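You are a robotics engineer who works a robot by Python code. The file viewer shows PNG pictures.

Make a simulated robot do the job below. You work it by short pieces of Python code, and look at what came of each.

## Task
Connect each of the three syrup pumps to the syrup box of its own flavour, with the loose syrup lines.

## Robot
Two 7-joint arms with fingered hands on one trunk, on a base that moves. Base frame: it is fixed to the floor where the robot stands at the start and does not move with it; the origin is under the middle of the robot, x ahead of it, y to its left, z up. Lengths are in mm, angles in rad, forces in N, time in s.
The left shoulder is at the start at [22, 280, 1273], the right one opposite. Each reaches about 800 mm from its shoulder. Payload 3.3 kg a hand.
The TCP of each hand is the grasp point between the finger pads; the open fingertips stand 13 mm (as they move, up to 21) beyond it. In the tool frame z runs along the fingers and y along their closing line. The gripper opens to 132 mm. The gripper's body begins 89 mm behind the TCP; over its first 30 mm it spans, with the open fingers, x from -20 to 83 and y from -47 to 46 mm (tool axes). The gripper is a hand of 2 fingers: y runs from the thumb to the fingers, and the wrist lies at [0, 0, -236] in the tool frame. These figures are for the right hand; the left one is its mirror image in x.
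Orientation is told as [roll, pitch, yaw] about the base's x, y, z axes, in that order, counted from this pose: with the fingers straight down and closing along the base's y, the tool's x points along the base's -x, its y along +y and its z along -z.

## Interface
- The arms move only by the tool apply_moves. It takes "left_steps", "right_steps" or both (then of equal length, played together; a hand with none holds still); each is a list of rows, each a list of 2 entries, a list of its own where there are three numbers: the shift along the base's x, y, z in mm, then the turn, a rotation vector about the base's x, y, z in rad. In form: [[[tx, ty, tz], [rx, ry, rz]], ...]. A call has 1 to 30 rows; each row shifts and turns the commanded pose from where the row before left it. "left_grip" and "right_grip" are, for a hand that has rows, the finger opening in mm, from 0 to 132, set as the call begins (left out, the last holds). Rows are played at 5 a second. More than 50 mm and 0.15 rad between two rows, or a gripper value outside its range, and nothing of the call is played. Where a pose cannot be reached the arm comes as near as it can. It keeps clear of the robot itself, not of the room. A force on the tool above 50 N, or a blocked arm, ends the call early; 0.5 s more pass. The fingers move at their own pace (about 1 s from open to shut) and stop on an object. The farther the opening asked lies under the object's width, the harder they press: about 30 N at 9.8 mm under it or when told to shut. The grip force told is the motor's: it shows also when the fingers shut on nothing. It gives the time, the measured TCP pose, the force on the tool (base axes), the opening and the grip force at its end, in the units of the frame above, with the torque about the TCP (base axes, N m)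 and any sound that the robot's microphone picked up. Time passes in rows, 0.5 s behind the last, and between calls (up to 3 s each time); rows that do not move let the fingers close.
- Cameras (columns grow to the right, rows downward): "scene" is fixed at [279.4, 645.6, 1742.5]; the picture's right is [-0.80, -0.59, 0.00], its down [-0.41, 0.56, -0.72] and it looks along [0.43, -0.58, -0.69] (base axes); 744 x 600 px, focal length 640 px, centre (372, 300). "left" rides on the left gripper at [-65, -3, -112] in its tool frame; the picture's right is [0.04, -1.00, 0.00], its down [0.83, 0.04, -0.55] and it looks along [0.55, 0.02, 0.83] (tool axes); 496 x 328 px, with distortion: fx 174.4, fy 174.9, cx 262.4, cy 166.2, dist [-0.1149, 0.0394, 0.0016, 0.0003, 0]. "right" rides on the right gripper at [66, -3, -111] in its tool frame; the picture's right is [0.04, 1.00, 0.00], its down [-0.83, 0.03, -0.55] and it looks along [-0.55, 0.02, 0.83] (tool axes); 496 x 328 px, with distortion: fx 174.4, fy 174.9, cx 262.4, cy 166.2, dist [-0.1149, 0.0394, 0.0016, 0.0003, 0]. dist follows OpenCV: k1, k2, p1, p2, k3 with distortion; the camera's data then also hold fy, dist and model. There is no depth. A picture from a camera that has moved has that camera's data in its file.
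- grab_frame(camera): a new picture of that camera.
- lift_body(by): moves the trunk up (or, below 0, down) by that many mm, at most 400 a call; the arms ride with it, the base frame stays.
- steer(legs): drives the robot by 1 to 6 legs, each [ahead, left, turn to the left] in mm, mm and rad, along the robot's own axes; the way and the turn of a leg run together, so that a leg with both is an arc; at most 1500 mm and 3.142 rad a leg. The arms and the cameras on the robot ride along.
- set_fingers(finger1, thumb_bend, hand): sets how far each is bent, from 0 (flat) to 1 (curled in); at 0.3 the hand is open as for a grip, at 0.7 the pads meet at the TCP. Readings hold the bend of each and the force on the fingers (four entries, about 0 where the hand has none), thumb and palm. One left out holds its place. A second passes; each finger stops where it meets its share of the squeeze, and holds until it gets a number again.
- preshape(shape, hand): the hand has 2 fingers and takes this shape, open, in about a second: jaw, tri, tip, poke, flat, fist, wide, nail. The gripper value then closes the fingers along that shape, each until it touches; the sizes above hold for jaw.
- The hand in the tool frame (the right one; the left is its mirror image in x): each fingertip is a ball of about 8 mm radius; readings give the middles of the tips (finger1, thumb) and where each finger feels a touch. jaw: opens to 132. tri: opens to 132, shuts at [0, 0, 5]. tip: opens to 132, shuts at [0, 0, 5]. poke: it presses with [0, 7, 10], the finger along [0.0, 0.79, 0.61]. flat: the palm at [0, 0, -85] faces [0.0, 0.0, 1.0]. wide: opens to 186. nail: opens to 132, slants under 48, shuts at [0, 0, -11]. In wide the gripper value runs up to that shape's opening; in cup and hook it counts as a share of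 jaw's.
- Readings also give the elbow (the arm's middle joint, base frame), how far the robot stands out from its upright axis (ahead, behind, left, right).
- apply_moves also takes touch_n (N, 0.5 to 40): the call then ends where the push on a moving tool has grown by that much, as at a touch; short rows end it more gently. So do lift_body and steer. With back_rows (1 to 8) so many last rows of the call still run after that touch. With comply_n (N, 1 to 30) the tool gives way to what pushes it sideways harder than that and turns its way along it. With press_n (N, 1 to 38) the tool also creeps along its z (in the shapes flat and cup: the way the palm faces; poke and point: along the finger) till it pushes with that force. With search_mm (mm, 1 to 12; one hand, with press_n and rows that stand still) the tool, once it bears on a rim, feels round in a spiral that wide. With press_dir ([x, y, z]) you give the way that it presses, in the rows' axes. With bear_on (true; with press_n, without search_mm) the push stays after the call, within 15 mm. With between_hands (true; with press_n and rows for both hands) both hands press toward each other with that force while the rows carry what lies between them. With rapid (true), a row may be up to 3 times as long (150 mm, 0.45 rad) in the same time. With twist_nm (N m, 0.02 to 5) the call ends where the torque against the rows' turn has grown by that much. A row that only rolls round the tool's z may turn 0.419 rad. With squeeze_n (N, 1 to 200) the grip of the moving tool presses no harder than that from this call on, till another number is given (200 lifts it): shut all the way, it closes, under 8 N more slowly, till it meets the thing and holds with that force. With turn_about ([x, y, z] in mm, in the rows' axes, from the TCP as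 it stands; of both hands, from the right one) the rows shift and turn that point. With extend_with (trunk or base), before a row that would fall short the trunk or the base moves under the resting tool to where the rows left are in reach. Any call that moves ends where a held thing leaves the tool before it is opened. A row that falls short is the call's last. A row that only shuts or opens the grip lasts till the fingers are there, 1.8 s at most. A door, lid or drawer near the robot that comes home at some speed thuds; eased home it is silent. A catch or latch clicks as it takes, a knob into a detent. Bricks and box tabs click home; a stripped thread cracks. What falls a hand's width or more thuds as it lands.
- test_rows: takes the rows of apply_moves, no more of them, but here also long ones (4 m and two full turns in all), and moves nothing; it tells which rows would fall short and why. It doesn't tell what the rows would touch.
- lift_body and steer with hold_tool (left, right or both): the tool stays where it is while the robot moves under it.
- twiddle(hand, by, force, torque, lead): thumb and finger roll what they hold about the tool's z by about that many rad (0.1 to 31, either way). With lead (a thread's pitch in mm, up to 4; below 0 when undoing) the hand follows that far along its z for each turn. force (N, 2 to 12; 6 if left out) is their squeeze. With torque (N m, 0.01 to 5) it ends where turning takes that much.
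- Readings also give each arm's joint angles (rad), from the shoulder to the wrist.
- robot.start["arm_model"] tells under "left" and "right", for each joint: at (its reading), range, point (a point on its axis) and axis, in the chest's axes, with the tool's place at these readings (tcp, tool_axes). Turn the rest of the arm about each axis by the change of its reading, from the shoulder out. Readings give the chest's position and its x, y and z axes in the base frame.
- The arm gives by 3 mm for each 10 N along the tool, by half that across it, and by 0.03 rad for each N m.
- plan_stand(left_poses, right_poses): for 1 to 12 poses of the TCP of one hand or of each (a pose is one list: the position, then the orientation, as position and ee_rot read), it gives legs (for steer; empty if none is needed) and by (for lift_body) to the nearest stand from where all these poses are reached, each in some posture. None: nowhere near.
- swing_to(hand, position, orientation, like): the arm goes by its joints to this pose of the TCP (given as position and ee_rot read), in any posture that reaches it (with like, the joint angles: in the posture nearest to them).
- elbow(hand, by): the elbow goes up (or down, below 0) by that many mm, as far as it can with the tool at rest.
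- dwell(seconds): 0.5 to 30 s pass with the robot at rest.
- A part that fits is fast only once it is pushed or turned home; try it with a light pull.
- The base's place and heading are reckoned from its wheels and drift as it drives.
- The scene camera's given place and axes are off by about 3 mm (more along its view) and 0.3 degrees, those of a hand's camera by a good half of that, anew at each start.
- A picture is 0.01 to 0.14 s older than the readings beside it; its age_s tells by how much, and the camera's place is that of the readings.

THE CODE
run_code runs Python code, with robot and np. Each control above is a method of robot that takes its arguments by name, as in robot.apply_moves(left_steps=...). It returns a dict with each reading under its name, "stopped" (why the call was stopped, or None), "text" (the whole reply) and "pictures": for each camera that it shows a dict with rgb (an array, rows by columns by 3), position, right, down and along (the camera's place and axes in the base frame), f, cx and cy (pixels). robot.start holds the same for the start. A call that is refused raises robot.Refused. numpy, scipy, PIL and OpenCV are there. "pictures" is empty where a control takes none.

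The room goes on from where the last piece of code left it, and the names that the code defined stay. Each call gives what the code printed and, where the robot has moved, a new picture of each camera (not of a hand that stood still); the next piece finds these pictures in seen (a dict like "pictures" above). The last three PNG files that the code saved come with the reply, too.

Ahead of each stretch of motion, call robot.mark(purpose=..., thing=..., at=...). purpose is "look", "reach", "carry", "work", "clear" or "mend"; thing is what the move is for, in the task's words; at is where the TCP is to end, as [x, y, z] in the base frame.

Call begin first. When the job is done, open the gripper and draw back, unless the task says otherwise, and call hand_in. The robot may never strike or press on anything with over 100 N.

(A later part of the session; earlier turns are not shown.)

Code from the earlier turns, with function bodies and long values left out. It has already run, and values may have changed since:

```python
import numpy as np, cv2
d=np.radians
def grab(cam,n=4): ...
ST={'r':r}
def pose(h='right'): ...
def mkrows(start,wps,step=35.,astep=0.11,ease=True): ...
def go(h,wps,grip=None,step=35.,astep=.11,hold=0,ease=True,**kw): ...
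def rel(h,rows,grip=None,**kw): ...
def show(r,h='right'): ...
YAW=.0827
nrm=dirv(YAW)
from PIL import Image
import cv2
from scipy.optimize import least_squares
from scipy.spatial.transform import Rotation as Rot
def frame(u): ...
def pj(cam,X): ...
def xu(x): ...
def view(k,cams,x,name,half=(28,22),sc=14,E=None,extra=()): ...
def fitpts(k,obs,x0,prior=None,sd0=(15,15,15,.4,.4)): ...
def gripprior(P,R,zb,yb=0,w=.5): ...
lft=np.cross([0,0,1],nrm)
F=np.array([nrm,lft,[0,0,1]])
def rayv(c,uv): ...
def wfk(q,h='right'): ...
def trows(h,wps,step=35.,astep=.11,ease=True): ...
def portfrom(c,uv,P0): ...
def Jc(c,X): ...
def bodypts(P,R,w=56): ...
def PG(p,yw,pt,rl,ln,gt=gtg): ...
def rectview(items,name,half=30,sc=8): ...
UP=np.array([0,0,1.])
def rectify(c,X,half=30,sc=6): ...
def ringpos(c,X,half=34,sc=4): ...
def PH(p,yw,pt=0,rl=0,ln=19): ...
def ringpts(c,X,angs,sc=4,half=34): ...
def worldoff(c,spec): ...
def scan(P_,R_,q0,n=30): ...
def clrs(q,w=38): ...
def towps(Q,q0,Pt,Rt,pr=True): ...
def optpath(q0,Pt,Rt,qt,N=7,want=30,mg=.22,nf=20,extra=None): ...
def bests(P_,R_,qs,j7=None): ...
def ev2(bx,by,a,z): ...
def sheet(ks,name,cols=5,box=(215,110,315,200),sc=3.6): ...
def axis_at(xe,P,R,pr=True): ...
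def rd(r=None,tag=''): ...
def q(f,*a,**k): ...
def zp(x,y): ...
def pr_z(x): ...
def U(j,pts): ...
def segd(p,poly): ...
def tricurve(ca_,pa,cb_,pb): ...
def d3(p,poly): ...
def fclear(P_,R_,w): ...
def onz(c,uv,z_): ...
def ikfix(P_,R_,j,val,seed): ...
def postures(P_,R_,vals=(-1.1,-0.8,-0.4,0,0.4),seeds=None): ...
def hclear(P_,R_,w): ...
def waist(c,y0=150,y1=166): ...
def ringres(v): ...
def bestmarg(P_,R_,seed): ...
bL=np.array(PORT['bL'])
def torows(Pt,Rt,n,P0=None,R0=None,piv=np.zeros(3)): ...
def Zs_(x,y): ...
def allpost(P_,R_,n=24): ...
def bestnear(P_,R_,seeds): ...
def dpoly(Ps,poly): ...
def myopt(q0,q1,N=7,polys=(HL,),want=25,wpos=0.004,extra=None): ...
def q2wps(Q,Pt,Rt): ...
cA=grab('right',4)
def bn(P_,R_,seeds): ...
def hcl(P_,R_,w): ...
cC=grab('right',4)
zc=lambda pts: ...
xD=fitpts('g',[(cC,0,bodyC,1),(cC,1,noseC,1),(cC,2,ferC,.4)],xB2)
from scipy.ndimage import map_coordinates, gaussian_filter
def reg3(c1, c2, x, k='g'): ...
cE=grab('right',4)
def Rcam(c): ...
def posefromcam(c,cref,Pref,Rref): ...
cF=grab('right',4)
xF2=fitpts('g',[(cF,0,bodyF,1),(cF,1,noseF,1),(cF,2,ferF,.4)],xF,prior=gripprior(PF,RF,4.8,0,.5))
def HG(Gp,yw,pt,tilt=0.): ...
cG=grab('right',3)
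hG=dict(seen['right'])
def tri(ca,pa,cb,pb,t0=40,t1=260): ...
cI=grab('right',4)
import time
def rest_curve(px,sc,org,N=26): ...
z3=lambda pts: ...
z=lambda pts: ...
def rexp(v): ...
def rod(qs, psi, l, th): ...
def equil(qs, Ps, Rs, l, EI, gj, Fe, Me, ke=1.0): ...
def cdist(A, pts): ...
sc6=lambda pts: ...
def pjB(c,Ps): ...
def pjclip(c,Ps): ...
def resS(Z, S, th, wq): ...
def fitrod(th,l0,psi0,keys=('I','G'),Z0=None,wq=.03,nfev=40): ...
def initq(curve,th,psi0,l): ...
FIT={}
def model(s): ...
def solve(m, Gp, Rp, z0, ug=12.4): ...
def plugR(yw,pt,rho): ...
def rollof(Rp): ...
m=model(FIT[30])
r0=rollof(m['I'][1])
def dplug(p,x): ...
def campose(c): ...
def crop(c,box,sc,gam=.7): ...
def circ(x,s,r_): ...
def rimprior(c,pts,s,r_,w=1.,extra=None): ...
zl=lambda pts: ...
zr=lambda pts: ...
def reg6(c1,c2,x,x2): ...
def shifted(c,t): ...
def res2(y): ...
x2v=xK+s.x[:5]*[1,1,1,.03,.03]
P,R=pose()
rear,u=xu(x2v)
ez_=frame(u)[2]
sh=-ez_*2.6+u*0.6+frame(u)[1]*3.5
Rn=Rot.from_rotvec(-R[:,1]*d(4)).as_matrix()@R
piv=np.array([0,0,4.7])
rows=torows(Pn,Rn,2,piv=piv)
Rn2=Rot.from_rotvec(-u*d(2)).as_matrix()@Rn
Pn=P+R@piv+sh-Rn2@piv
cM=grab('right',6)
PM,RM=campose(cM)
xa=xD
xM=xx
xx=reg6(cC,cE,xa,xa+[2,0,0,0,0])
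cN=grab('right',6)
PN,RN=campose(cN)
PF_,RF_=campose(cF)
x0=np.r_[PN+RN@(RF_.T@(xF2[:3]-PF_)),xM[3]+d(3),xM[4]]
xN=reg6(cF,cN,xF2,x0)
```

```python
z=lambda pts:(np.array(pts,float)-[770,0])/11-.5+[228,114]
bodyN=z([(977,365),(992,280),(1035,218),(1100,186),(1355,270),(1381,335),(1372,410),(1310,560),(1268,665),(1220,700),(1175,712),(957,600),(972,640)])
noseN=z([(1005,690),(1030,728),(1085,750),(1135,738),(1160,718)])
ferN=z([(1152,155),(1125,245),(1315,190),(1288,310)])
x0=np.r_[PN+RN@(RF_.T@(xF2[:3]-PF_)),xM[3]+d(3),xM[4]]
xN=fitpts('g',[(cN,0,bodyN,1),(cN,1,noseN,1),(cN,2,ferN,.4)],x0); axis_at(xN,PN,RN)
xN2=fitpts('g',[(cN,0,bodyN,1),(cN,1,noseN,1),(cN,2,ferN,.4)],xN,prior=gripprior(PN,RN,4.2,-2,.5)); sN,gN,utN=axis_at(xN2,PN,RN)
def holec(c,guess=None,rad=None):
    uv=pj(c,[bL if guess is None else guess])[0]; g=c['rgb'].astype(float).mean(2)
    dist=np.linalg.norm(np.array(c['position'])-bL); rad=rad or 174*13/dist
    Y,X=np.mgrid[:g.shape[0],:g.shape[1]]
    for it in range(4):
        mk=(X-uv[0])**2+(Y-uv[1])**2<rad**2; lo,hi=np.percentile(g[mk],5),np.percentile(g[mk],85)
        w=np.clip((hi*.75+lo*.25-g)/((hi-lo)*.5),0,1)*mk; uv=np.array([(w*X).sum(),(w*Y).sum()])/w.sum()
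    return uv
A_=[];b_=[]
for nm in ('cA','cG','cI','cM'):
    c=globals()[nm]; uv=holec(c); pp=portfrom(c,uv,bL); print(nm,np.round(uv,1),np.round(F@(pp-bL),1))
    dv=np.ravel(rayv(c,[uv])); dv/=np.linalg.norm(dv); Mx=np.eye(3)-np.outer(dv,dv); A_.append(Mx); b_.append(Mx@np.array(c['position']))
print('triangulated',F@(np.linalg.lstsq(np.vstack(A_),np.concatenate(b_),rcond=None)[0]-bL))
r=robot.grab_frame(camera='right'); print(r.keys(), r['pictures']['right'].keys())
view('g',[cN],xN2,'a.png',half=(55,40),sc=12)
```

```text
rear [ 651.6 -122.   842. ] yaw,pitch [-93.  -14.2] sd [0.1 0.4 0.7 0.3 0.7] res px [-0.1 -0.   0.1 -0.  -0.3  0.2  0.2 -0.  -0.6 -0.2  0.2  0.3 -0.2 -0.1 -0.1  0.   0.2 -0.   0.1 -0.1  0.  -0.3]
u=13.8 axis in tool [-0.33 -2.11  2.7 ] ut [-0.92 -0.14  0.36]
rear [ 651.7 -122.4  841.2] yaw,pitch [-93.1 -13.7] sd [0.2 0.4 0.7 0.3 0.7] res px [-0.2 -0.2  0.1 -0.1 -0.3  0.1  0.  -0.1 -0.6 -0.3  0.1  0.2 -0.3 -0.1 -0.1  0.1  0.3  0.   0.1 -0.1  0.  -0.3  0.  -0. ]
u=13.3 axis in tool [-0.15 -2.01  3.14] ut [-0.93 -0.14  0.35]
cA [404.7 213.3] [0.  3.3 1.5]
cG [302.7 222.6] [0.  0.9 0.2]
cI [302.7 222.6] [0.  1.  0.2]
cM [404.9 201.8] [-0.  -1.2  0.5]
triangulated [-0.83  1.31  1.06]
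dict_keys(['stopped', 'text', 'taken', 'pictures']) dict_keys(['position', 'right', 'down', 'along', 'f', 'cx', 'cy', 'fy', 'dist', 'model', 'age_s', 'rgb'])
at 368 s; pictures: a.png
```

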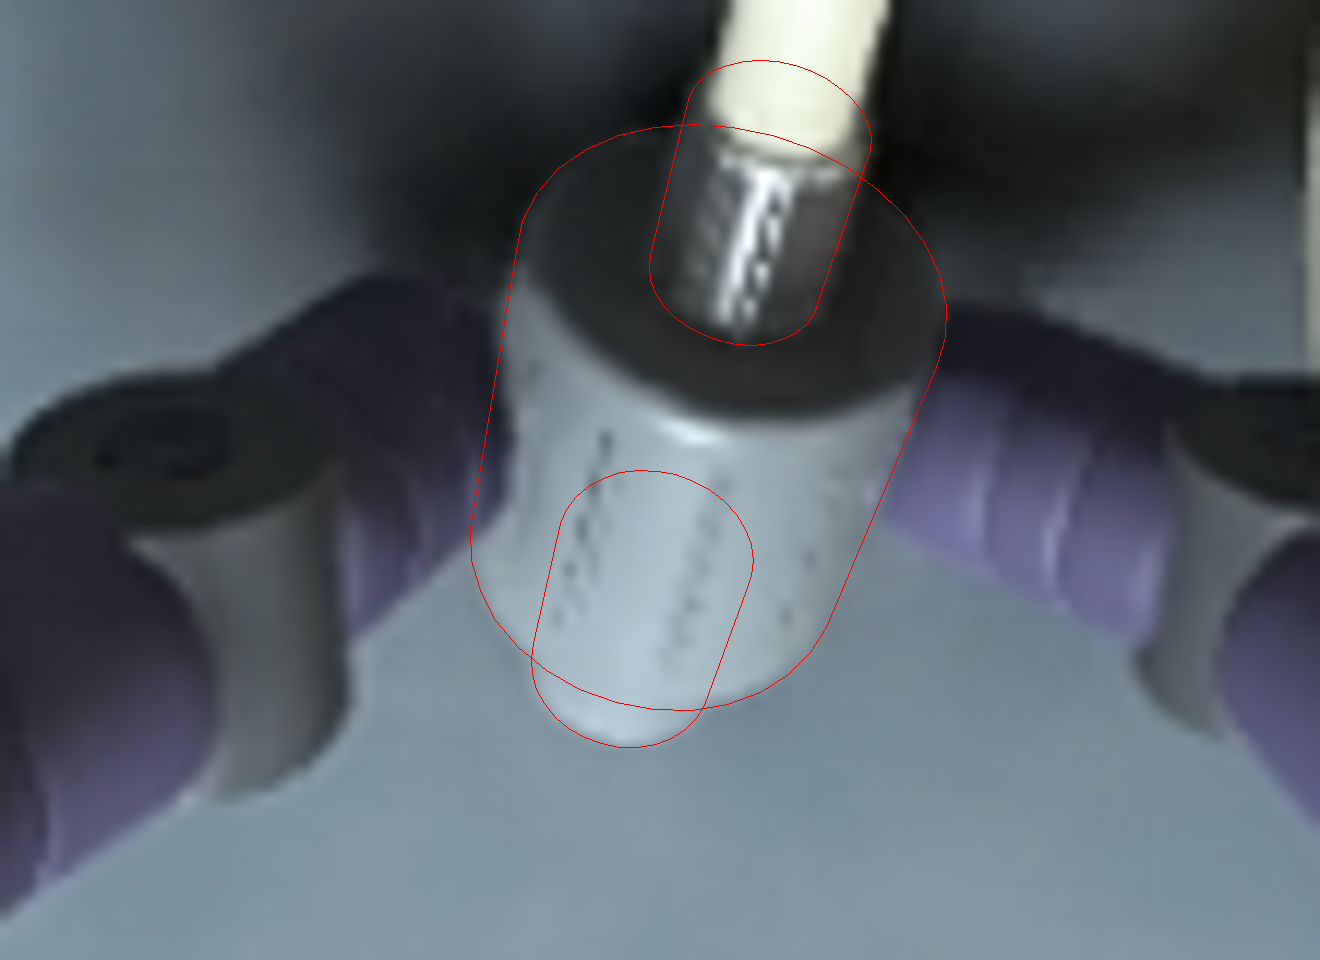

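```python
def reg7(c1,c2,x,x2,pr=True):
    rear,u=xu(x); ex,ey,ez=frame(u); L=[]
    for s in np.arange(0.5,27,0.6):
        for a in np.radians(np.arange(50,131,3)): L.append([s,12.6*np.cos(a),12.6*np.sin(a)])
    for s in np.arange(0,2.6,0.5):
        for a in np.radians(np.arange(15,166,3)): L.append([s,12.6*np.cos(a),12.6*np.sin(a)])
    for rr in np.arange(8,12.6,0.6):
        for a in np.radians(np.arange(0,181,3)): L.append([0,rr*np.cos(a),rr*np.sin(a)])
    for a in np.linspace(0.1,np.pi-.1,40):
        for rr in (5.3,6,6.7,7.5,8.2): L.append([42,rr*np.cos(a),rr*np.sin(a)])
    for a in np.radians(np.r_[np.arange(28,60,2),np.arange(120,152,2)]):
        for rr in (11.5,12.2,13,13.7,14.4): L.append([27,rr*np.cos(a),rr*np.sin(a)])
    L=np.array(L)
    g1=gaussian_filter(c1['rgb'].astype(float).mean(2),.7); g2=gaussian_filter(c2['rgb'].astype(float).mean(2),.7)
    def W_(x,ro=0): 
        rear,u=xu(x); return rear+L@(np.column_stack(frame(u))@rexp(np.array([ro,0,0]))).T
    uv=pj(c1,W_(x)); I1=map_coordinates(g1,[uv[:,1],uv[:,0]],order=3)
    sc=np.array([1,1,1,.03,.03])
    def res(y):
        uv=pj(c2,W_(x2+y[:5]*sc,y[5]*.05)); return (map_coordinates(g2,[uv[:,1],uv[:,0]],order=3)*(1+y[6]/100)+y[7]-I1)/4
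    s=least_squares(res,np.zeros(8)+.01,loss='soft_l1',jac=lambda y:np.column_stack([(res(y+.05*e)-res(y-.05*e))/.1 for e in np.eye(8)]))
    xx=x2+s.x[:5]*sc
    if pr: print('   ',np.round(xx[:3],1),np.round(np.degrees(xx[3:]),1),'roll',round(np.degrees(s.x[5]*.05),1),'rms',round(np.sqrt(np.mean(s.fun**2))*4,1))
    return xx
def carry(x,c1,c2,dy=0):
    P1,R1=campose(c1); P2,R2=campose(c2); rear,u=xu(x); u2=R2@R1.T@u
    return np.r_[P2+R2@R1.T@(rear-P1),np.arctan2(u2[1],u2[0])+d(dy),np.arcsin(u2[2])]
XX={'cC':xD}
for a,b,dy in (('cC','cE',0),('cE','cF',3),('cC','cM',1),('cM','cN',3),('cF','cN',1)):
    print(a,'->',b); x_=reg7(globals()[a],globals()[b],XX[a],carry(XX[a],globals()[a],globals()[b],dy)); XX.setdefault(b,x_); axis_at(x_,*campose(globals()[b]))
```

```text
cC -> cE
    [ 643.  -118.1  839.5] [-99.6 -13.8] roll -0.0 rms 2.7
u=11.5 axis in tool [ 0.7  -1.02  5.61] ut [-0.91 -0.23  0.35]
cE -> cF
    [ 641.6 -122.8  833.9] [-95.9 -11.2] roll -0.5 rms 6.7
u=5.9 axis in tool [ 1.87 -1.16  9.31] ut [-0.94 -0.17  0.31]
cC -> cM
    [ 651.3 -123.   840.1] [-96.7 -14.1] roll -1.2 rms 3.1
u=12.3 axis in tool [ 0.58 -3.14  4.13] ut [-0.91 -0.2   0.36]
cM -> cN
    [ 652.4 -126.5  836.8] [-93.8 -12.9] roll 0.5 rms 5.8
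u=8.3 axis in tool [ 0.89 -1.23  6.22] ut [-0.93 -0.16  0.34]
cF -> cN
    [ 652.6 -127.6  835.5] [-94.  -12.5] roll -0.3 rms 4.1
u=7.0 axis in tool [ 1.2  -1.01  7.22] ut [-0.93 -0.16  0.33]
at 368 s; pictures: none, as the robot has not moved
```

```python
P,R=pose()
ut=utN/np.linalg.norm(utN); gt=np.array([0.1,-1.8,3.8]); uG=12.6
bLc=bL+F.T@np.array([0,1.0,0.3])
Gend=bLc-nrm*(9+42-uG)
WP=[((647,-146,847),-78,-13,5),((648,-157,853),-55,-11,11),((662,-163,858),-27,-7,17),((692,-160,863),-5,-2,19),(Gend,np.degrees(YAW),0,19)]
W=[HG(*w) for w in WP]
qq=np.array(ST['r']['right_joint angles']); prev=(P,R); z_=m['I'][0]
for w,wp in zip(W,WP):
    qq,mm=bestnear(*w,[qq]); mid=((prev[0]+w[0])/2,Rot.from_matrix([prev[1],w[1]]).mean().as_matrix())
    o=[]
    for ps in (0,30,60):
        m_=model(FIT[ps]); zz=m_['I'][0]
        for wq_ in WP[:WP.index(wp)+1] if False else []: pass
    z_,Fp,Mg=solve(m,np.array(wp[0],float),plugR(wp[1],wp[2],r0+wp[3]-3),z_)
    print(np.round(w[0]),np.round(qq,2),round(mm,2),hcl(*mid,22),hcl(*w,22),'M tool',np.round(w[1].T@Mg,1),'low',round(min(p[2]-r_ for p,r_ in bodypts(*w,22)),1)); prev=w
Ws=HG(bLc-nrm*(27-uG),np.degrees(YAW),0,19); print('seated',Ws[0],bestnear(*Ws,[qq]),hcl(*Ws,22),sorted((round((bL-p)@nrm-r_,1),i) for i,(p,r_) in enumerate(bodypts(*Ws,22)) if p[2]-r_<1010)[:4])
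print(trows('right',W+[Ws],20,.11)); print(len(mkrows((P,R),W,18,.11)))
```

```text
[ 648. -145.  851.] [-0.77  1.39 -1.57  1.35  0.68 -0.11  2.69] 0.31 (np.float64(12.1), 6) (np.float64(17.4), 6) M tool [ 3.8 -0.6 10.1] low 836.3
[ 648. -156.  857.] [-0.75  1.28 -1.75  1.3   0.94 -0.32  2.3 ] 0.4 (np.float64(25.5), 4) (np.float64(24.7), 4) M tool [ 8.   0.1 20.9] low 840.6
[ 661. -162.  862.] [-0.82  1.04 -1.91  0.89  1.24 -0.45  2.01] 0.23 (np.float64(24.8), 4) (np.float64(28.2), 4) M tool [12.4  0.2 32.6] low 843.9
[ 691. -160.  867.] [-0.87  0.79 -2.54  0.13  1.02 -0.93  2.49] 0.03 (np.float64(28.0), 4) (np.float64(30.2), 4) M tool [14.4  0.5 37.8] low 848.4
[ 728. -150.  870.] [-0.76  0.78 -3.06  0.14  0.37 -1.25  3.1 ] -0.49 (np.float64(30.1), 4) (np.float64(33.7), 4) M tool [13.9  0.3 35.7] low 851.7
seated [ 751.71 -148.52  870.17] (array([-0.71,  0.77, -3.19,  0.19,  0.11, -1.25,  3.38]), np.float64(-0.6201246729767234)) (np.float64(47.6), 4) [(np.float64(3.4), 1), (np.float64(5.5), 3), (np.float64(8.9), 0), (np.float64(13.3), 5)]
right hand would fall short: row 18, 19 (row 18: the arm is stretched; short by 17.0 mm and 0.017 rad; the last pose is in reach with the trunk moved by -50.0 mm; with ex
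18
at 368 s; pictures: scene
```

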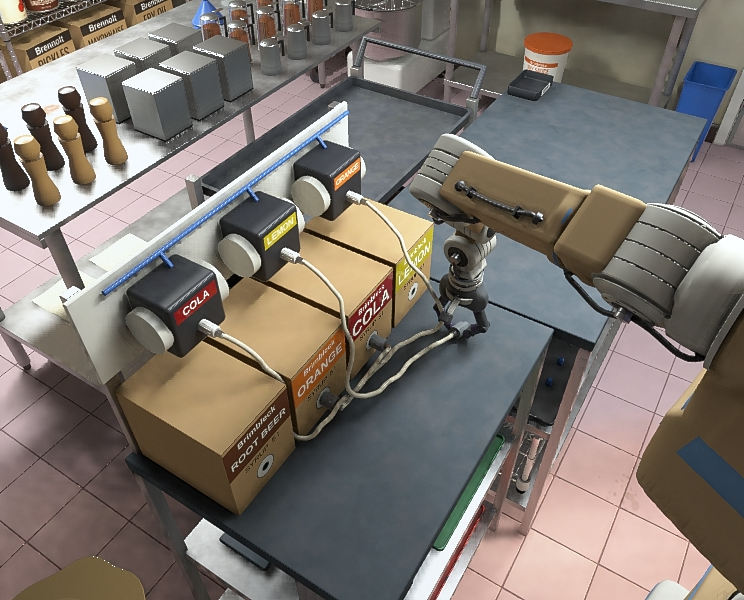

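```python
hd=np.array([np.cos(1.424),np.sin(1.424),0]); lf=np.array([-hd[1],hd[0],0])
q00=np.array(ST['r']['right_joint angles'])
Ws2=HG(bLc-nrm*(27-uG),np.degrees(YAW),0,26)
for nm,sh in (('back70',-70*hd),('back110',-110*hd),('back150',-150*hd),('back110 right30',-110*hd-30*lf),('down100',-100*UP),('back80 down40',-80*hd-40*UP)):
    qq=q00.copy(); o=[]
    for w in W+[Ws,Ws2]:
        qq,mm,e=bn(w[0]-sh,w[1],[qq]); o.append(round(mm,2))
        if w is Ws: qs_=qq.copy(); el=wfk(qq)[2]+sh
    print(nm,o,np.round(qs_,2),'elbow',np.round(el[3]))
```

```text
back70 [np.float64(0.34), np.float64(0.4), np.float64(0.35), np.float64(0.2), np.float64(0.16), np.float64(0.18), np.float64(0.21)] [-0.97  0.84 -0.61  0.32  0.88  0.66  1.3 ] elbow [ 500. -130. 1217.]
back110 [np.float64(0.35), np.float64(0.6), np.float64(0.4), np.float64(0.27), np.float64(0.26), np.float64(0.3), np.float64(0.23)] [-0.85  1.04 -1.44  0.42  1.15  0.04  1.74] elbow [ 529. -144. 1236.]
back150 [np.float64(0.36), np.float64(0.54), np.float64(0.4), np.float64(0.36), np.float64(0.35), np.float64(0.38), np.float64(0.29)] [-0.76  1.24 -1.49  0.78  1.09 -0.04  1.6 ] elbow [ 560. -144. 1263.]
back110 right30 [np.float64(0.37), np.float64(0.72), np.float64(0.39), np.float64(0.23), np.float64(0.23), np.float64(0.26), np.float64(0.21)] [-0.81  1.18 -1.58  0.81  1.2  -0.15  1.55] elbow [ 585. -125. 1259.]
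down100 [np.float64(0.35), np.float64(0.18), np.float64(-0.11), np.float64(-0.16), np.float64(0.02), np.float64(-0.15), np.float64(-0.38)] [-1.08  0.95 -2.71  0.06  1.01 -1.23  2.64] elbow [ 533.  -77. 1192.]
back80 down40 [np.float64(0.38), np.float64(0.48), np.float64(0.24), np.float64(0.08), np.float64(0.08), np.float64(0.16), np.float64(-0.18)] [-0.82  1.06 -2.21  0.3   1.31 -0.57  2.11] elbow [ 539. -119. 1214.]
at 368 s; pictures: none, as the robot has not moved
```

```python
for nm,sh in (('back170',-170*hd),('back200',-200*hd),('back170 left30',-170*hd+30*lf)):
    qq=q00.copy(); o=[]
    for w in [(P,R)]+W+[Ws,Ws2]:
        qq,mm,e=bn(w[0]-sh,w[1],[qq]); o.append(round(float(mm),2))
        if w is Ws: qs_=qq.copy(); el=wfk(qq)[2]+sh
    print(nm,o,np.round(qs_,2),'elbow',np.round(el[3]))
r=ST['r']; print(r['robot x, y, heading'],r['stands out'])
cl_=grab('left',3); im=cv2.resize(cl_['rgb'],None,fx=3,fy=3,interpolation=cv2.INTER_CUBIC)
bp=np.array(list(r['robot x, y, heading'][:2])+[0.])
for off,col in ((0,(0,255,0)),(-170,(255,0,0))):
    box_=np.array([bp+off*hd+a*hd+b*lf for a,b in ((280,280),(280,-280),(-295,-280),(-295,280),(280,280))])
    pts=np.vstack([np.linspace(box_[i],box_[i+1],10) for i in range(4)])
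    cv2.polylines(im,[((pj(cl_,pts)+.5)*3).astype(np.int32)],True,col,2)
Image.fromarray(im).save('a.png')
```

```text
back170 [0.14, 0.4, 0.4, 0.4, 0.38, 0.4, 0.42, 0.34] [-0.73  1.3  -1.46  0.89  1.04 -0.04  1.55] elbow [ 566. -150. 1273.]
back200 [0.14, 0.4, 0.4, 0.4, 0.4, 0.4, 0.42, 0.39] [-0.29  1.37 -1.99  0.96  1.05 -0.15  1.61] elbow [ 573. -148. 1275.]
back170 left30 [0.13, 0.39, 0.4, 0.4, 0.39, 0.4, 0.43, 0.32] [-0.7   1.16 -1.47  0.5   1.03  0.11  1.75] elbow [ 516. -164. 1243.]
[47.4, 147.2, 1.424] [430.0, 295.0, 418.0, 696.0]
at 368 s; pictures: a.png
```

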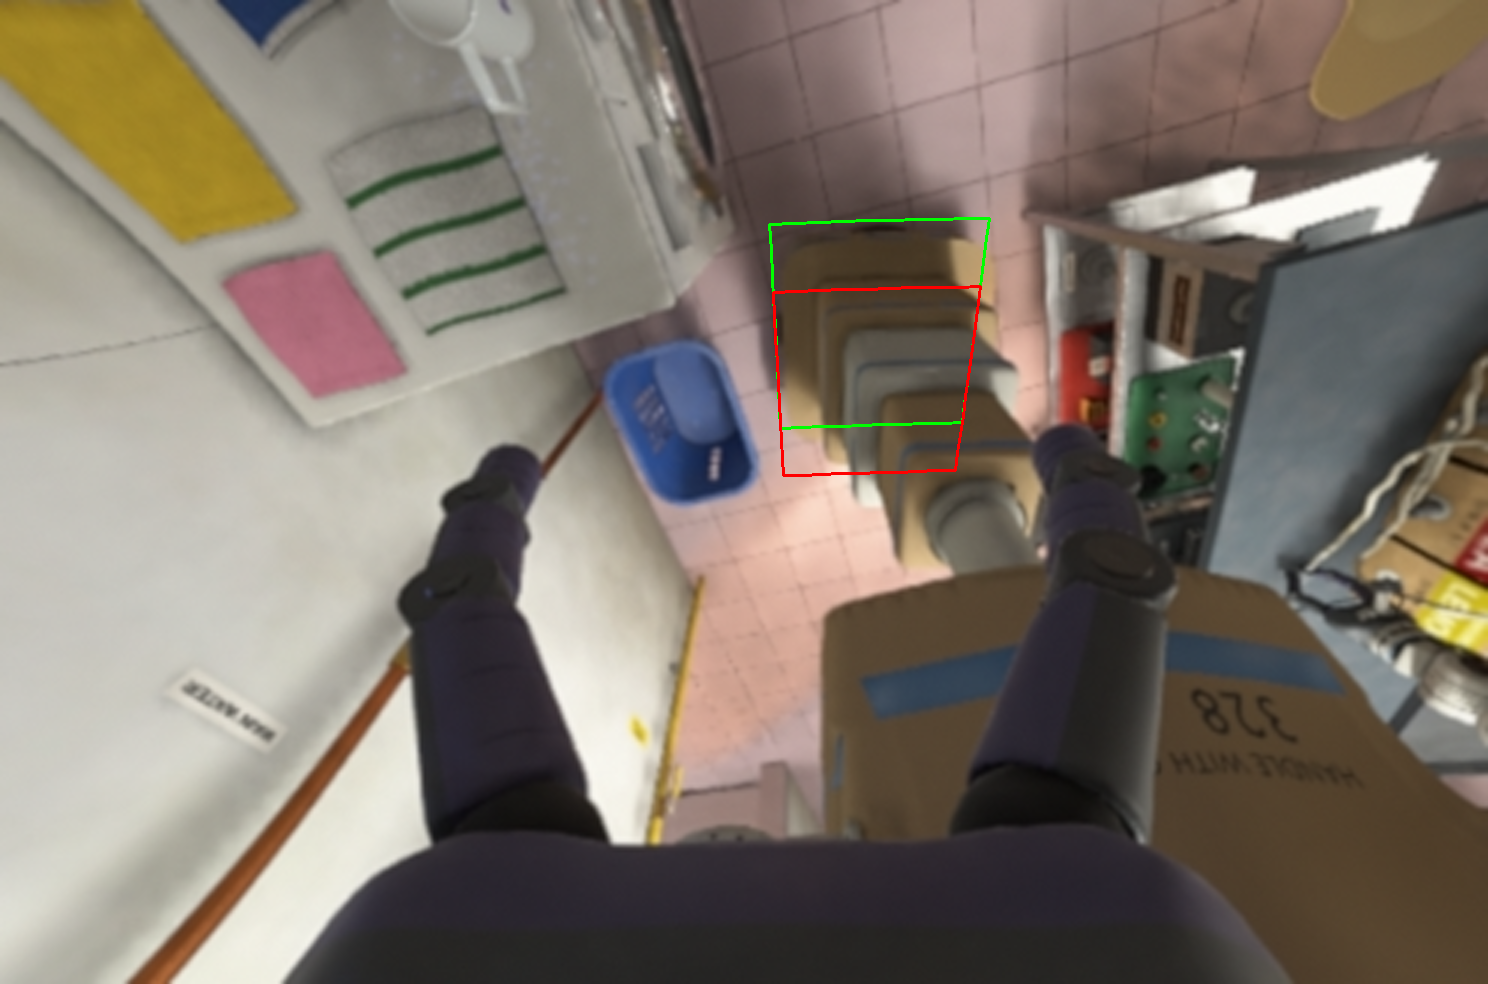

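```python
def ll(uv,z_):
    p=np.ravel(onz(cl_,np.array(uv)/3-.5,z_))-bp; return np.round([p@hd,p@lf])
for z_ in (300,400,500,600): print(z_,'rim',ll((757,462),z_),ll((722,352),z_),ll((740,492),z_),ll((606,385),z_))
print('bottom',ll((735,420),10),ll((715,360),10))
for z_ in (100,200,300): print(z_,'base left edge',ll((783,300),z_),ll((790,420),z_),'wheel',ll((777,330),z_),'right edge',ll((995,260),z_))
Image.fromarray(cl_['rgb']).crop((190,60,350,200)).resize((1280,1120),Image.BICUBIC).save('a.png')
```

```text
300 rim [-241.  334.] [ 47. 392.] [-329.  385.] [-17. 675.]
400 rim [-185.  324.] [ 78. 378.] [-265.  371.] [ 20. 636.]
500 rim [-129.  315.] [109. 363.] [-201.  358.] [ 57. 597.]
600 rim [-72. 306.] [141. 349.] [-138.  344.] [ 93. 559.]
bottom [-256.  417.] [-66. 456.]
100 base left edge [111. 253.] [-221.  249.] wheel [ 36. 272.] right edge [ 195. -273.]
200 base left edge [133. 251.] [-175.  247.] wheel [ 63. 269.] right edge [ 211. -236.]
300 base left edge [155. 249.] [-128.  246.] wheel [ 91. 265.] right edge [ 226. -199.]
at 368 s; pictures: a.png
```

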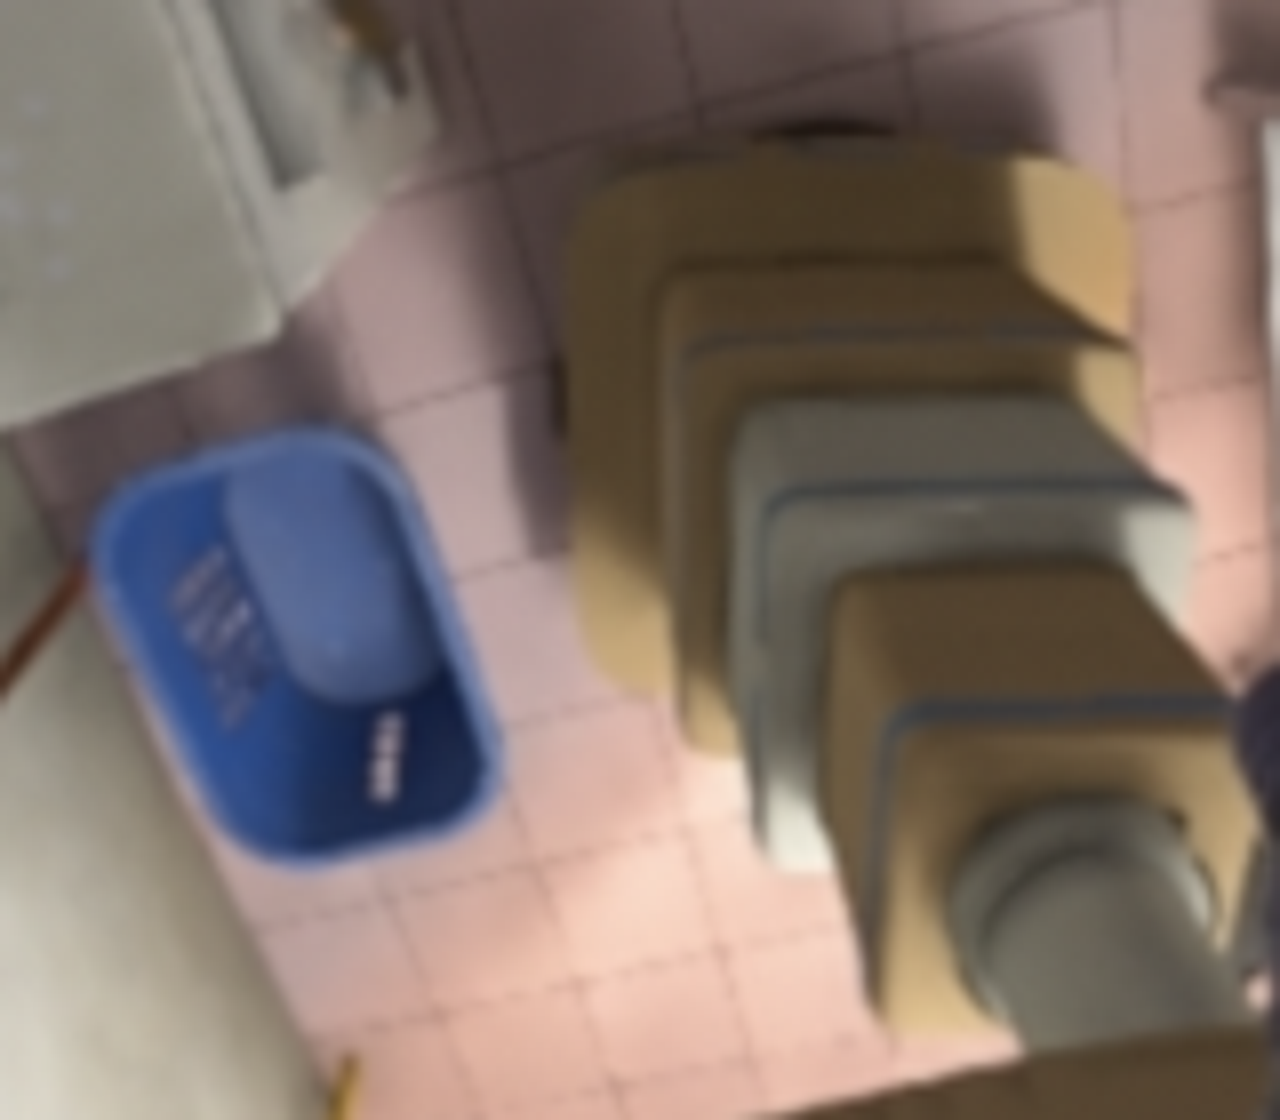

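```python
robot.mark(purpose='carry',thing='grey plug of the lemon syrup line',at=[float(v) for v in W[-1][0]])
W0=HG((648,-144,848),-79,-13,4)
r=go('right',[W0],step=8,astep=.08)
rd(tag='lifted')
r=robot.steer(legs=[[-175,0,0]],hold_tool='right'); ST['r']=r; show(r,'right'); rd(tag='backed'); print(r['robot x, y, heading'],r['chest position'])
cO=grab('right',3)
Image.fromarray(np.hstack([crop(cN,(228,114,298,188),11),crop(cO,(228,114,298,188),11)])).save('a.png')
```

```text
t 368.9 stopped: None
  position [649.1, -142.7, 851.4];  ee_rot [0.063, -0.149, -1.254];  contact_force [0.2, -0.2, 0.1];  wrist_torque [-0.01, 0.01, 0.0];  width 23.3;  gripper_force 25.6;  fingertips [[0.4, 18.1, 3.4], [-0.8, -17.4, 3.5]];  touch [[1.0, 12.9, 4.5], [-0.8, -11.8, 4.4]];  finger forces [22.8, 0.1, 0.0, 0.1, 22.6, 0.1];  bend [0.65, 0.63];  joint angles [-0.705, 1.391, -1.648, 1.323, 0.672, -0.08, 2.731];
lifted t=368.9 P=[649.1, -142.7, 851.4] w=23.3 gf=25.6 ff=[22.8, 22.6] F=[0.2, -0.2, 0.1] tips=[[0.4, 18.1, 3.4], [-0.8, -17.4, 3.5]] touch=[[1.0, 12.9, 4.5], [-0.8, -11.8, 4.4]] delta (array([2.8, 2.2]), array([1.5, 0. ]))
t 373.1 stopped: None
  position [649.5, -139.4, 851.0];  ee_rot [0.063, -0.149, -1.254];  contact_force [0.8, -0.2, -0.9];  wrist_torque [-0.01, -0.01, -0.01];  width 23.3;  gripper_force 25.9;  fingertips [[0.3, 16.6, 4.3], [-0.8, -17.4, 3.5]];  touch [[1.1, 13.3, 4.6], [-1.2, -12.4, 3.9]];  finger forces [22.7, 0.0, 0.1, 0.0, 22.6, 0.0];  bend [0.65, 0.63];  joint angles [-0.375, 1.667, -1.312, 1.641, 0.014, -0.103, 2.704];
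backed t=373.1 P=[649.5, -139.4, 851.0] w=23.3 gf=25.9 ff=[22.7, 22.6] F=[0.8, -0.2, -0.9] tips=[[0.3, 16.6, 4.3], [-0.8, -17.4, 3.5]] touch=[[1.1, 13.3, 4.6], [-1.2, -12.4, 3.9]] delta (array([1.2, 1.1]), array([ 3.2, -1.1]))
[21.4, -19.9, 1.421] [24.4, -17.5, 1354.0]
at 373 s; pictures: scene, right, left, a.png
```

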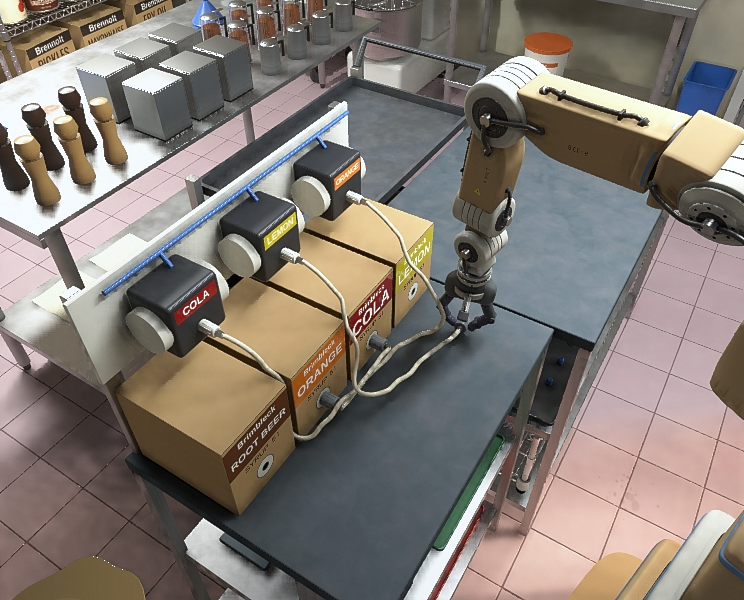

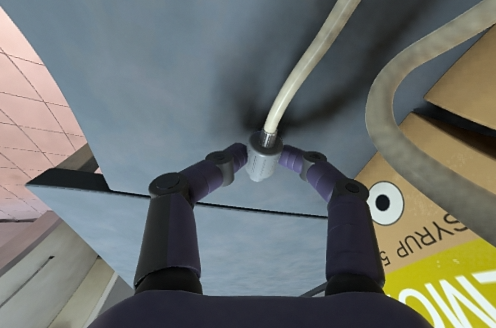

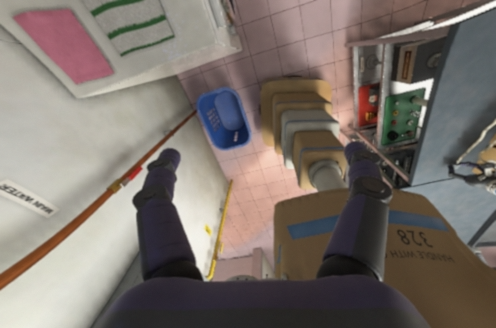

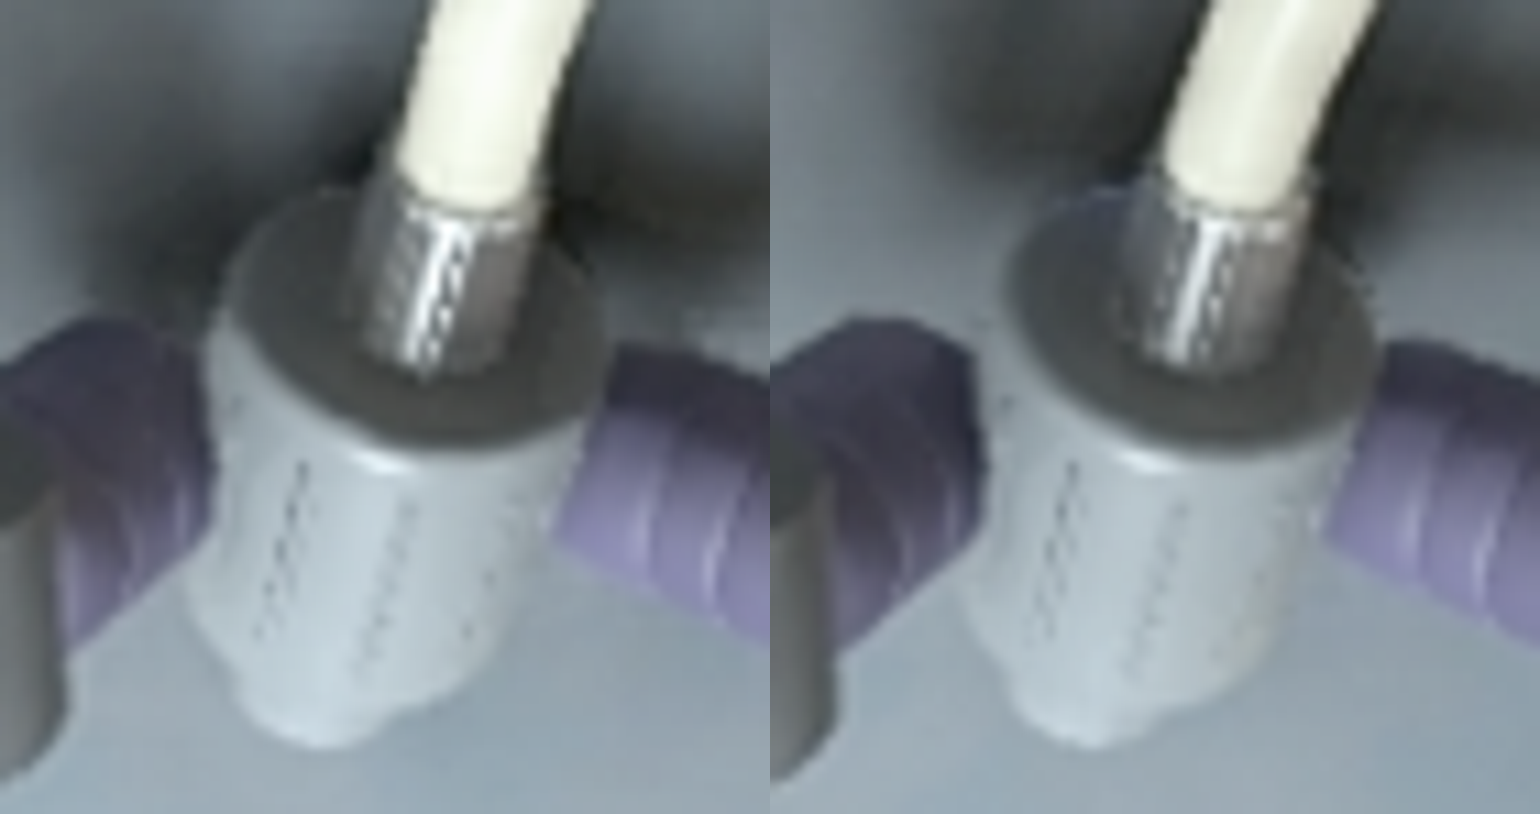

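```python
def ringfit(c,P0,occl=None,rr=18.9,pr=True,amask=None):
    # fits the white ring's outer edge and the hole's edge; returns the port centre
    g=c['rgb'].astype(float); gw=g[...,2]
    pp=np.array(P0,float)
    for it,rng in enumerate((3.5,2,1.5)):
        obs=[]
        for r_,sg in ((rr,-1),(7.3,1)):
            for a in np.linspace(0,2*np.pi,48,endpoint=False):
                if amask is not None and not amask(r_,np.degrees(a)): continue
                e=np.cos(a)*lft+np.sin(a)*UP; ts=np.arange(-rng,rng+.01,.1); uv=pj(c,pp+(r_+ts)[:,None]*e)
                if uv.min()<1 or uv[:,0].max()>494 or uv[:,1].max()>326: continue
                I=map_coordinates(gw,[uv[:,1],uv[:,0]],order=3); gd=np.gradient(I)*sg; i=gd.argmax()
                if 0<i<len(ts)-1 and max(I[:i].max() if sg<0 else 0,I[i:].max() if sg>0 else 0)>150 and gd[i]>3: obs.append((r_,e,uv[i]))
        def res(y):
            o=np.array(c['position']); dd=rayv(c,[ob[2] for ob in obs]); X=o+dd*(((y-o)@nrm)/(dd@nrm))[:,None]
            return np.r_[(np.linalg.norm(X-y,axis=1)-np.array([ob[0] for ob in obs]))/.25,(y-P0)@nrm/3]
        s=least_squares(res,pp,loss='soft_l1'); pp=s.x
    if pr: print('port',np.round(pp,1),'off',np.round(F@(pp-bL),1),'n',len(obs),'res ring/hole',[round(float(np.median([f_*.25 for f_,ob in zip(s.fun,obs) if ob[0]==r_] or [0])),2) for r_ in (rr,7.3)])
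    return pp,obs
for c in (cI,cA,cO):
    p0_=portfrom(c,holec(c),bL); print(np.round(F@(p0_-bL),1)); pp,obs=ringfit(c,p0_)
im=cv2.resize(cO['rgb'][170:240,350:420],None,fx=14,fy=14,interpolation=cv2.INTER_CUBIC)
for ob in obs: cv2.circle(im,tuple(((ob[2]-[350,170]+.5)*14).astype(int).tolist()),3,(255,0,0),-1)
Image.fromarray(im).save('a.png')
print(campose(cO)[0],pose()[0])
```

```text
[0.  1.  0.2]
port [ 764.7 -147.5  867.4] off [-2.8  1.2  1.5] n 86 res ring/hole [-0.03, 0.18]
[0.  3.3 1.5]
port [ 765.7 -144.5  868. ] off [-1.6  4.1  2. ] n 96 res ring/hole [-0.09, 0.1]
[-0.   7.3  1.4]
port [ 766.  -140.8  867.9] off [-1.   7.8  1.9] n 88 res ring/hole [-0.06, 0.11]
[ 650.97 -137.68  852.17] [ 649.5 -139.4  851. ]
at 373 s; pictures: a.png
```

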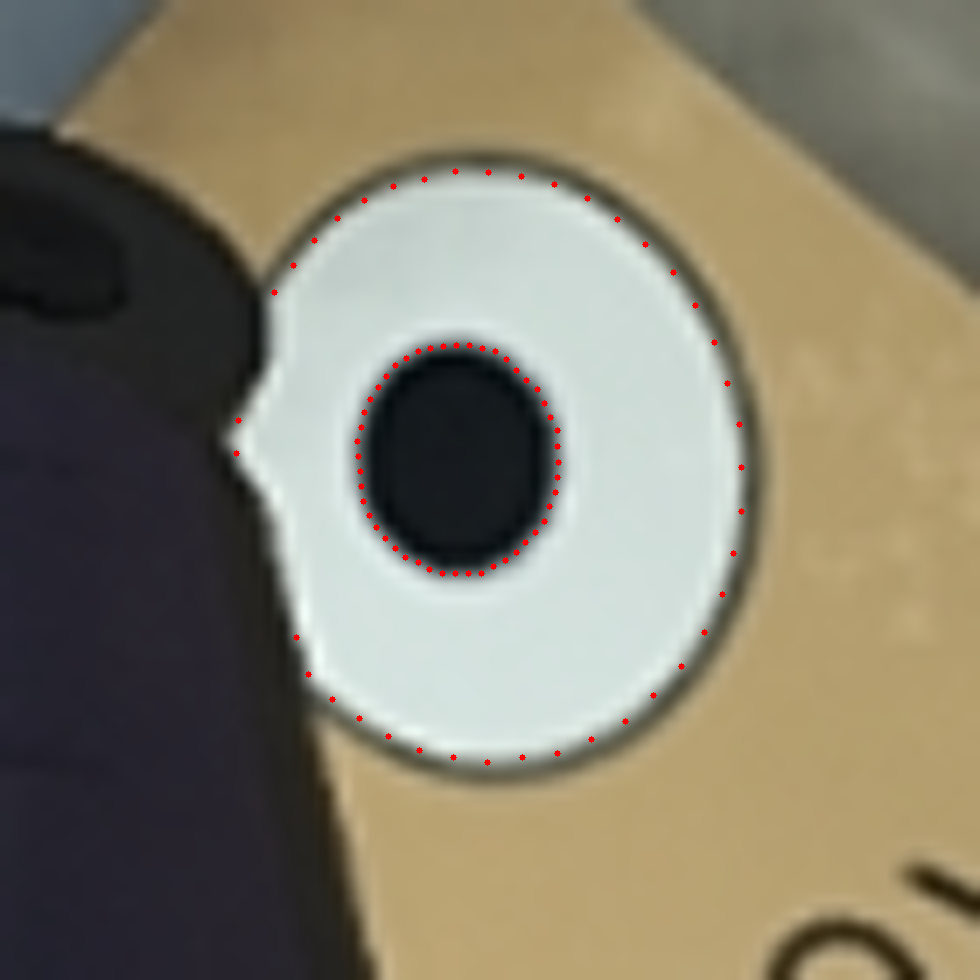

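```python
P,R=pose(); PO,RO=campose(cO); dP=P-PO
bLn=np.array([765.5,-143.0,867.5]); o_=bLn-bL+dP; print(o_)
WP=[(np.array((648,-157,853))+o_,-55,-11,11),(np.array((662,-163,858))+o_,-27,-7,17),(np.array((692,-159,863))+o_,-5,-2,19),(bLn+dP-nrm*(10+42-uG),np.degrees(YAW),0,19)]
W=[HG(*w) for w in WP]; Ws=HG(bLn+dP-nrm*(27-uG),np.degrees(YAW),0,19); Ws2=HG(bLn+dP-nrm*(27-uG),np.degrees(YAW),0,27)
print(trows('right',W+[Ws,Ws2],20,.11)); print(len(mkrows((P,R),W,18,.12)))
def flow(c1,c2,uv,h=6):
    g1=gaussian_filter(c1['rgb'].astype(float).mean(2),.8); g2=gaussian_filter(c2['rgb'].astype(float).mean(2),.8)
    Y,X=np.mgrid[-h:h+1,-h:h+1]; Y=Y.ravel()+uv[1]; X=X.ravel()+uv[0]; I1=map_coordinates(g1,[Y,X],order=1)
    f=lambda y:(map_coordinates(g2,[Y+y[1],X+y[0]],order=1)*(1+y[2]/100)-I1)/5
    s=least_squares(f,np.zeros(3)+.01,loss='soft_l1',jac=lambda y:np.column_stack([(f(y+.2*e)-f(y-.2*e))/.4 for e in np.eye(3)]))
    return s.x[:2]
uvf=pj(cO,[PO+RO@(gt-(uG+7)*ut)])[0]; print(uvf)
t0=time.time(); print(flow(cN,cO,uvf),flow(hG,cG,uvf),time.time()-t0)
```

```text
[-3.64  3.8   0.37]
every row is in reach
14
[267.93 135.55]
[-0.47  0.31] [ 0.14 -0.31] 0.10113239288330078
at 373 s; pictures: scene
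```

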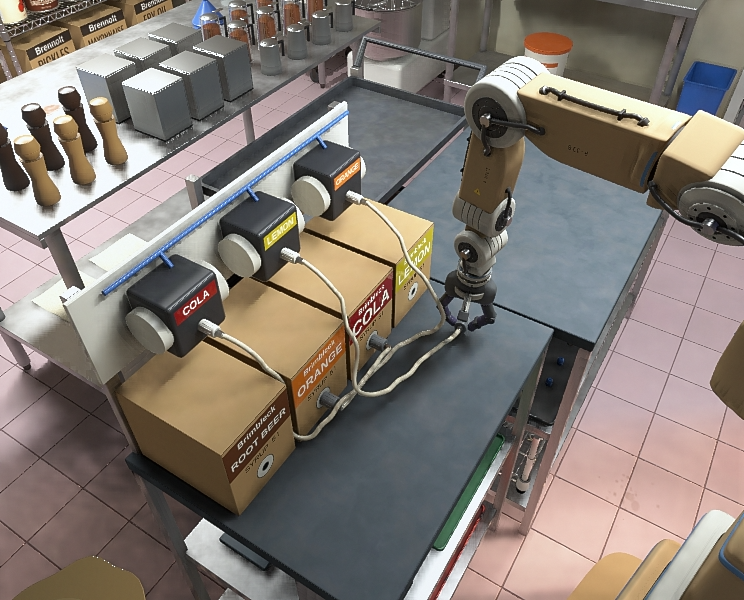

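```python
def avg(fr):
    c=dict(fr[-1]); c['rgb']=np.mean([f['rgb'].astype(float) for f in fr],0).round().astype(np.uint8); return c
def watch(n=6):
    fr=[robot.grab_frame(camera='right')['pictures']['right'] for i in range(n)]
    a,b=avg(fr[:2]),avg(fr[-2:]); return a,b,flow(a,b,uvf,5)
robot.mark(purpose='carry',thing='grey plug of the lemon syrup line',at=[float(v) for v in W[-1][0]])
r=go('right',W,step=18,astep=.12); rd()
cP0,cP,fl=watch(); print('flow',fl)
if abs(fl[1])>0.22 and ST['r']['right_width']>15:
    P,R=pose(); Rn=Rot.from_rotvec((R@ut)*d(6)*np.sign(fl[1])).as_matrix()@R
    r=rel('right',torows(P+R@gt-Rn@gt,Rn,1,piv=gt)); rd(tag='trimmed'); print('tilt',np.degrees(np.arcsin(Rn[2,1])))
    cP1,cP,fl=watch(4); print('flow',fl)
Image.fromarray(np.hstack([crop(cO,(228,114,298,204),11),crop(cP,(228,114,298,204),11)])).save('a.png')
```

```text
t 376.4 stopped: None
  position [722.9, -148.1, 870.4];  ee_rot [0.359, -0.385, 0.098];  contact_force [-0.3, 1.1, 0.1];  wrist_torque [0.03, 0.05, -0.07];  width 23.2;  gripper_force 25.8;  fingertips [[-0.2, 17.6, 3.6], [-0.3, -17.8, 2.7]];  touch [[-0.2, 13.3, 3.1], [-0.4, -11.7, 3.8]];  finger forces [23.8, 0.0, 0.1, 0.1, 22.9, 0.1];  bend [0.65, 0.63];  joint angles [-0.67, 1.339, -1.592, 1.045, 1.096, -0.138, 1.466];
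 t=376.4 P=[722.9, -148.1, 870.4] w=23.2 gf=25.8 ff=[23.8, 22.9] F=[-0.3, 1.1, 0.1] tips=[[-0.2, 17.6, 3.6], [-0.3, -17.8, 2.7]] touch=[[-0.2, 13.3, 3.1], [-0.4, -11.7, 3.8]] delta (array([-1.6,  2.4]), array([ 0. , -0.2]))
flow [0.24 0.03]
at 377 s; pictures: scene, right, a.png
```

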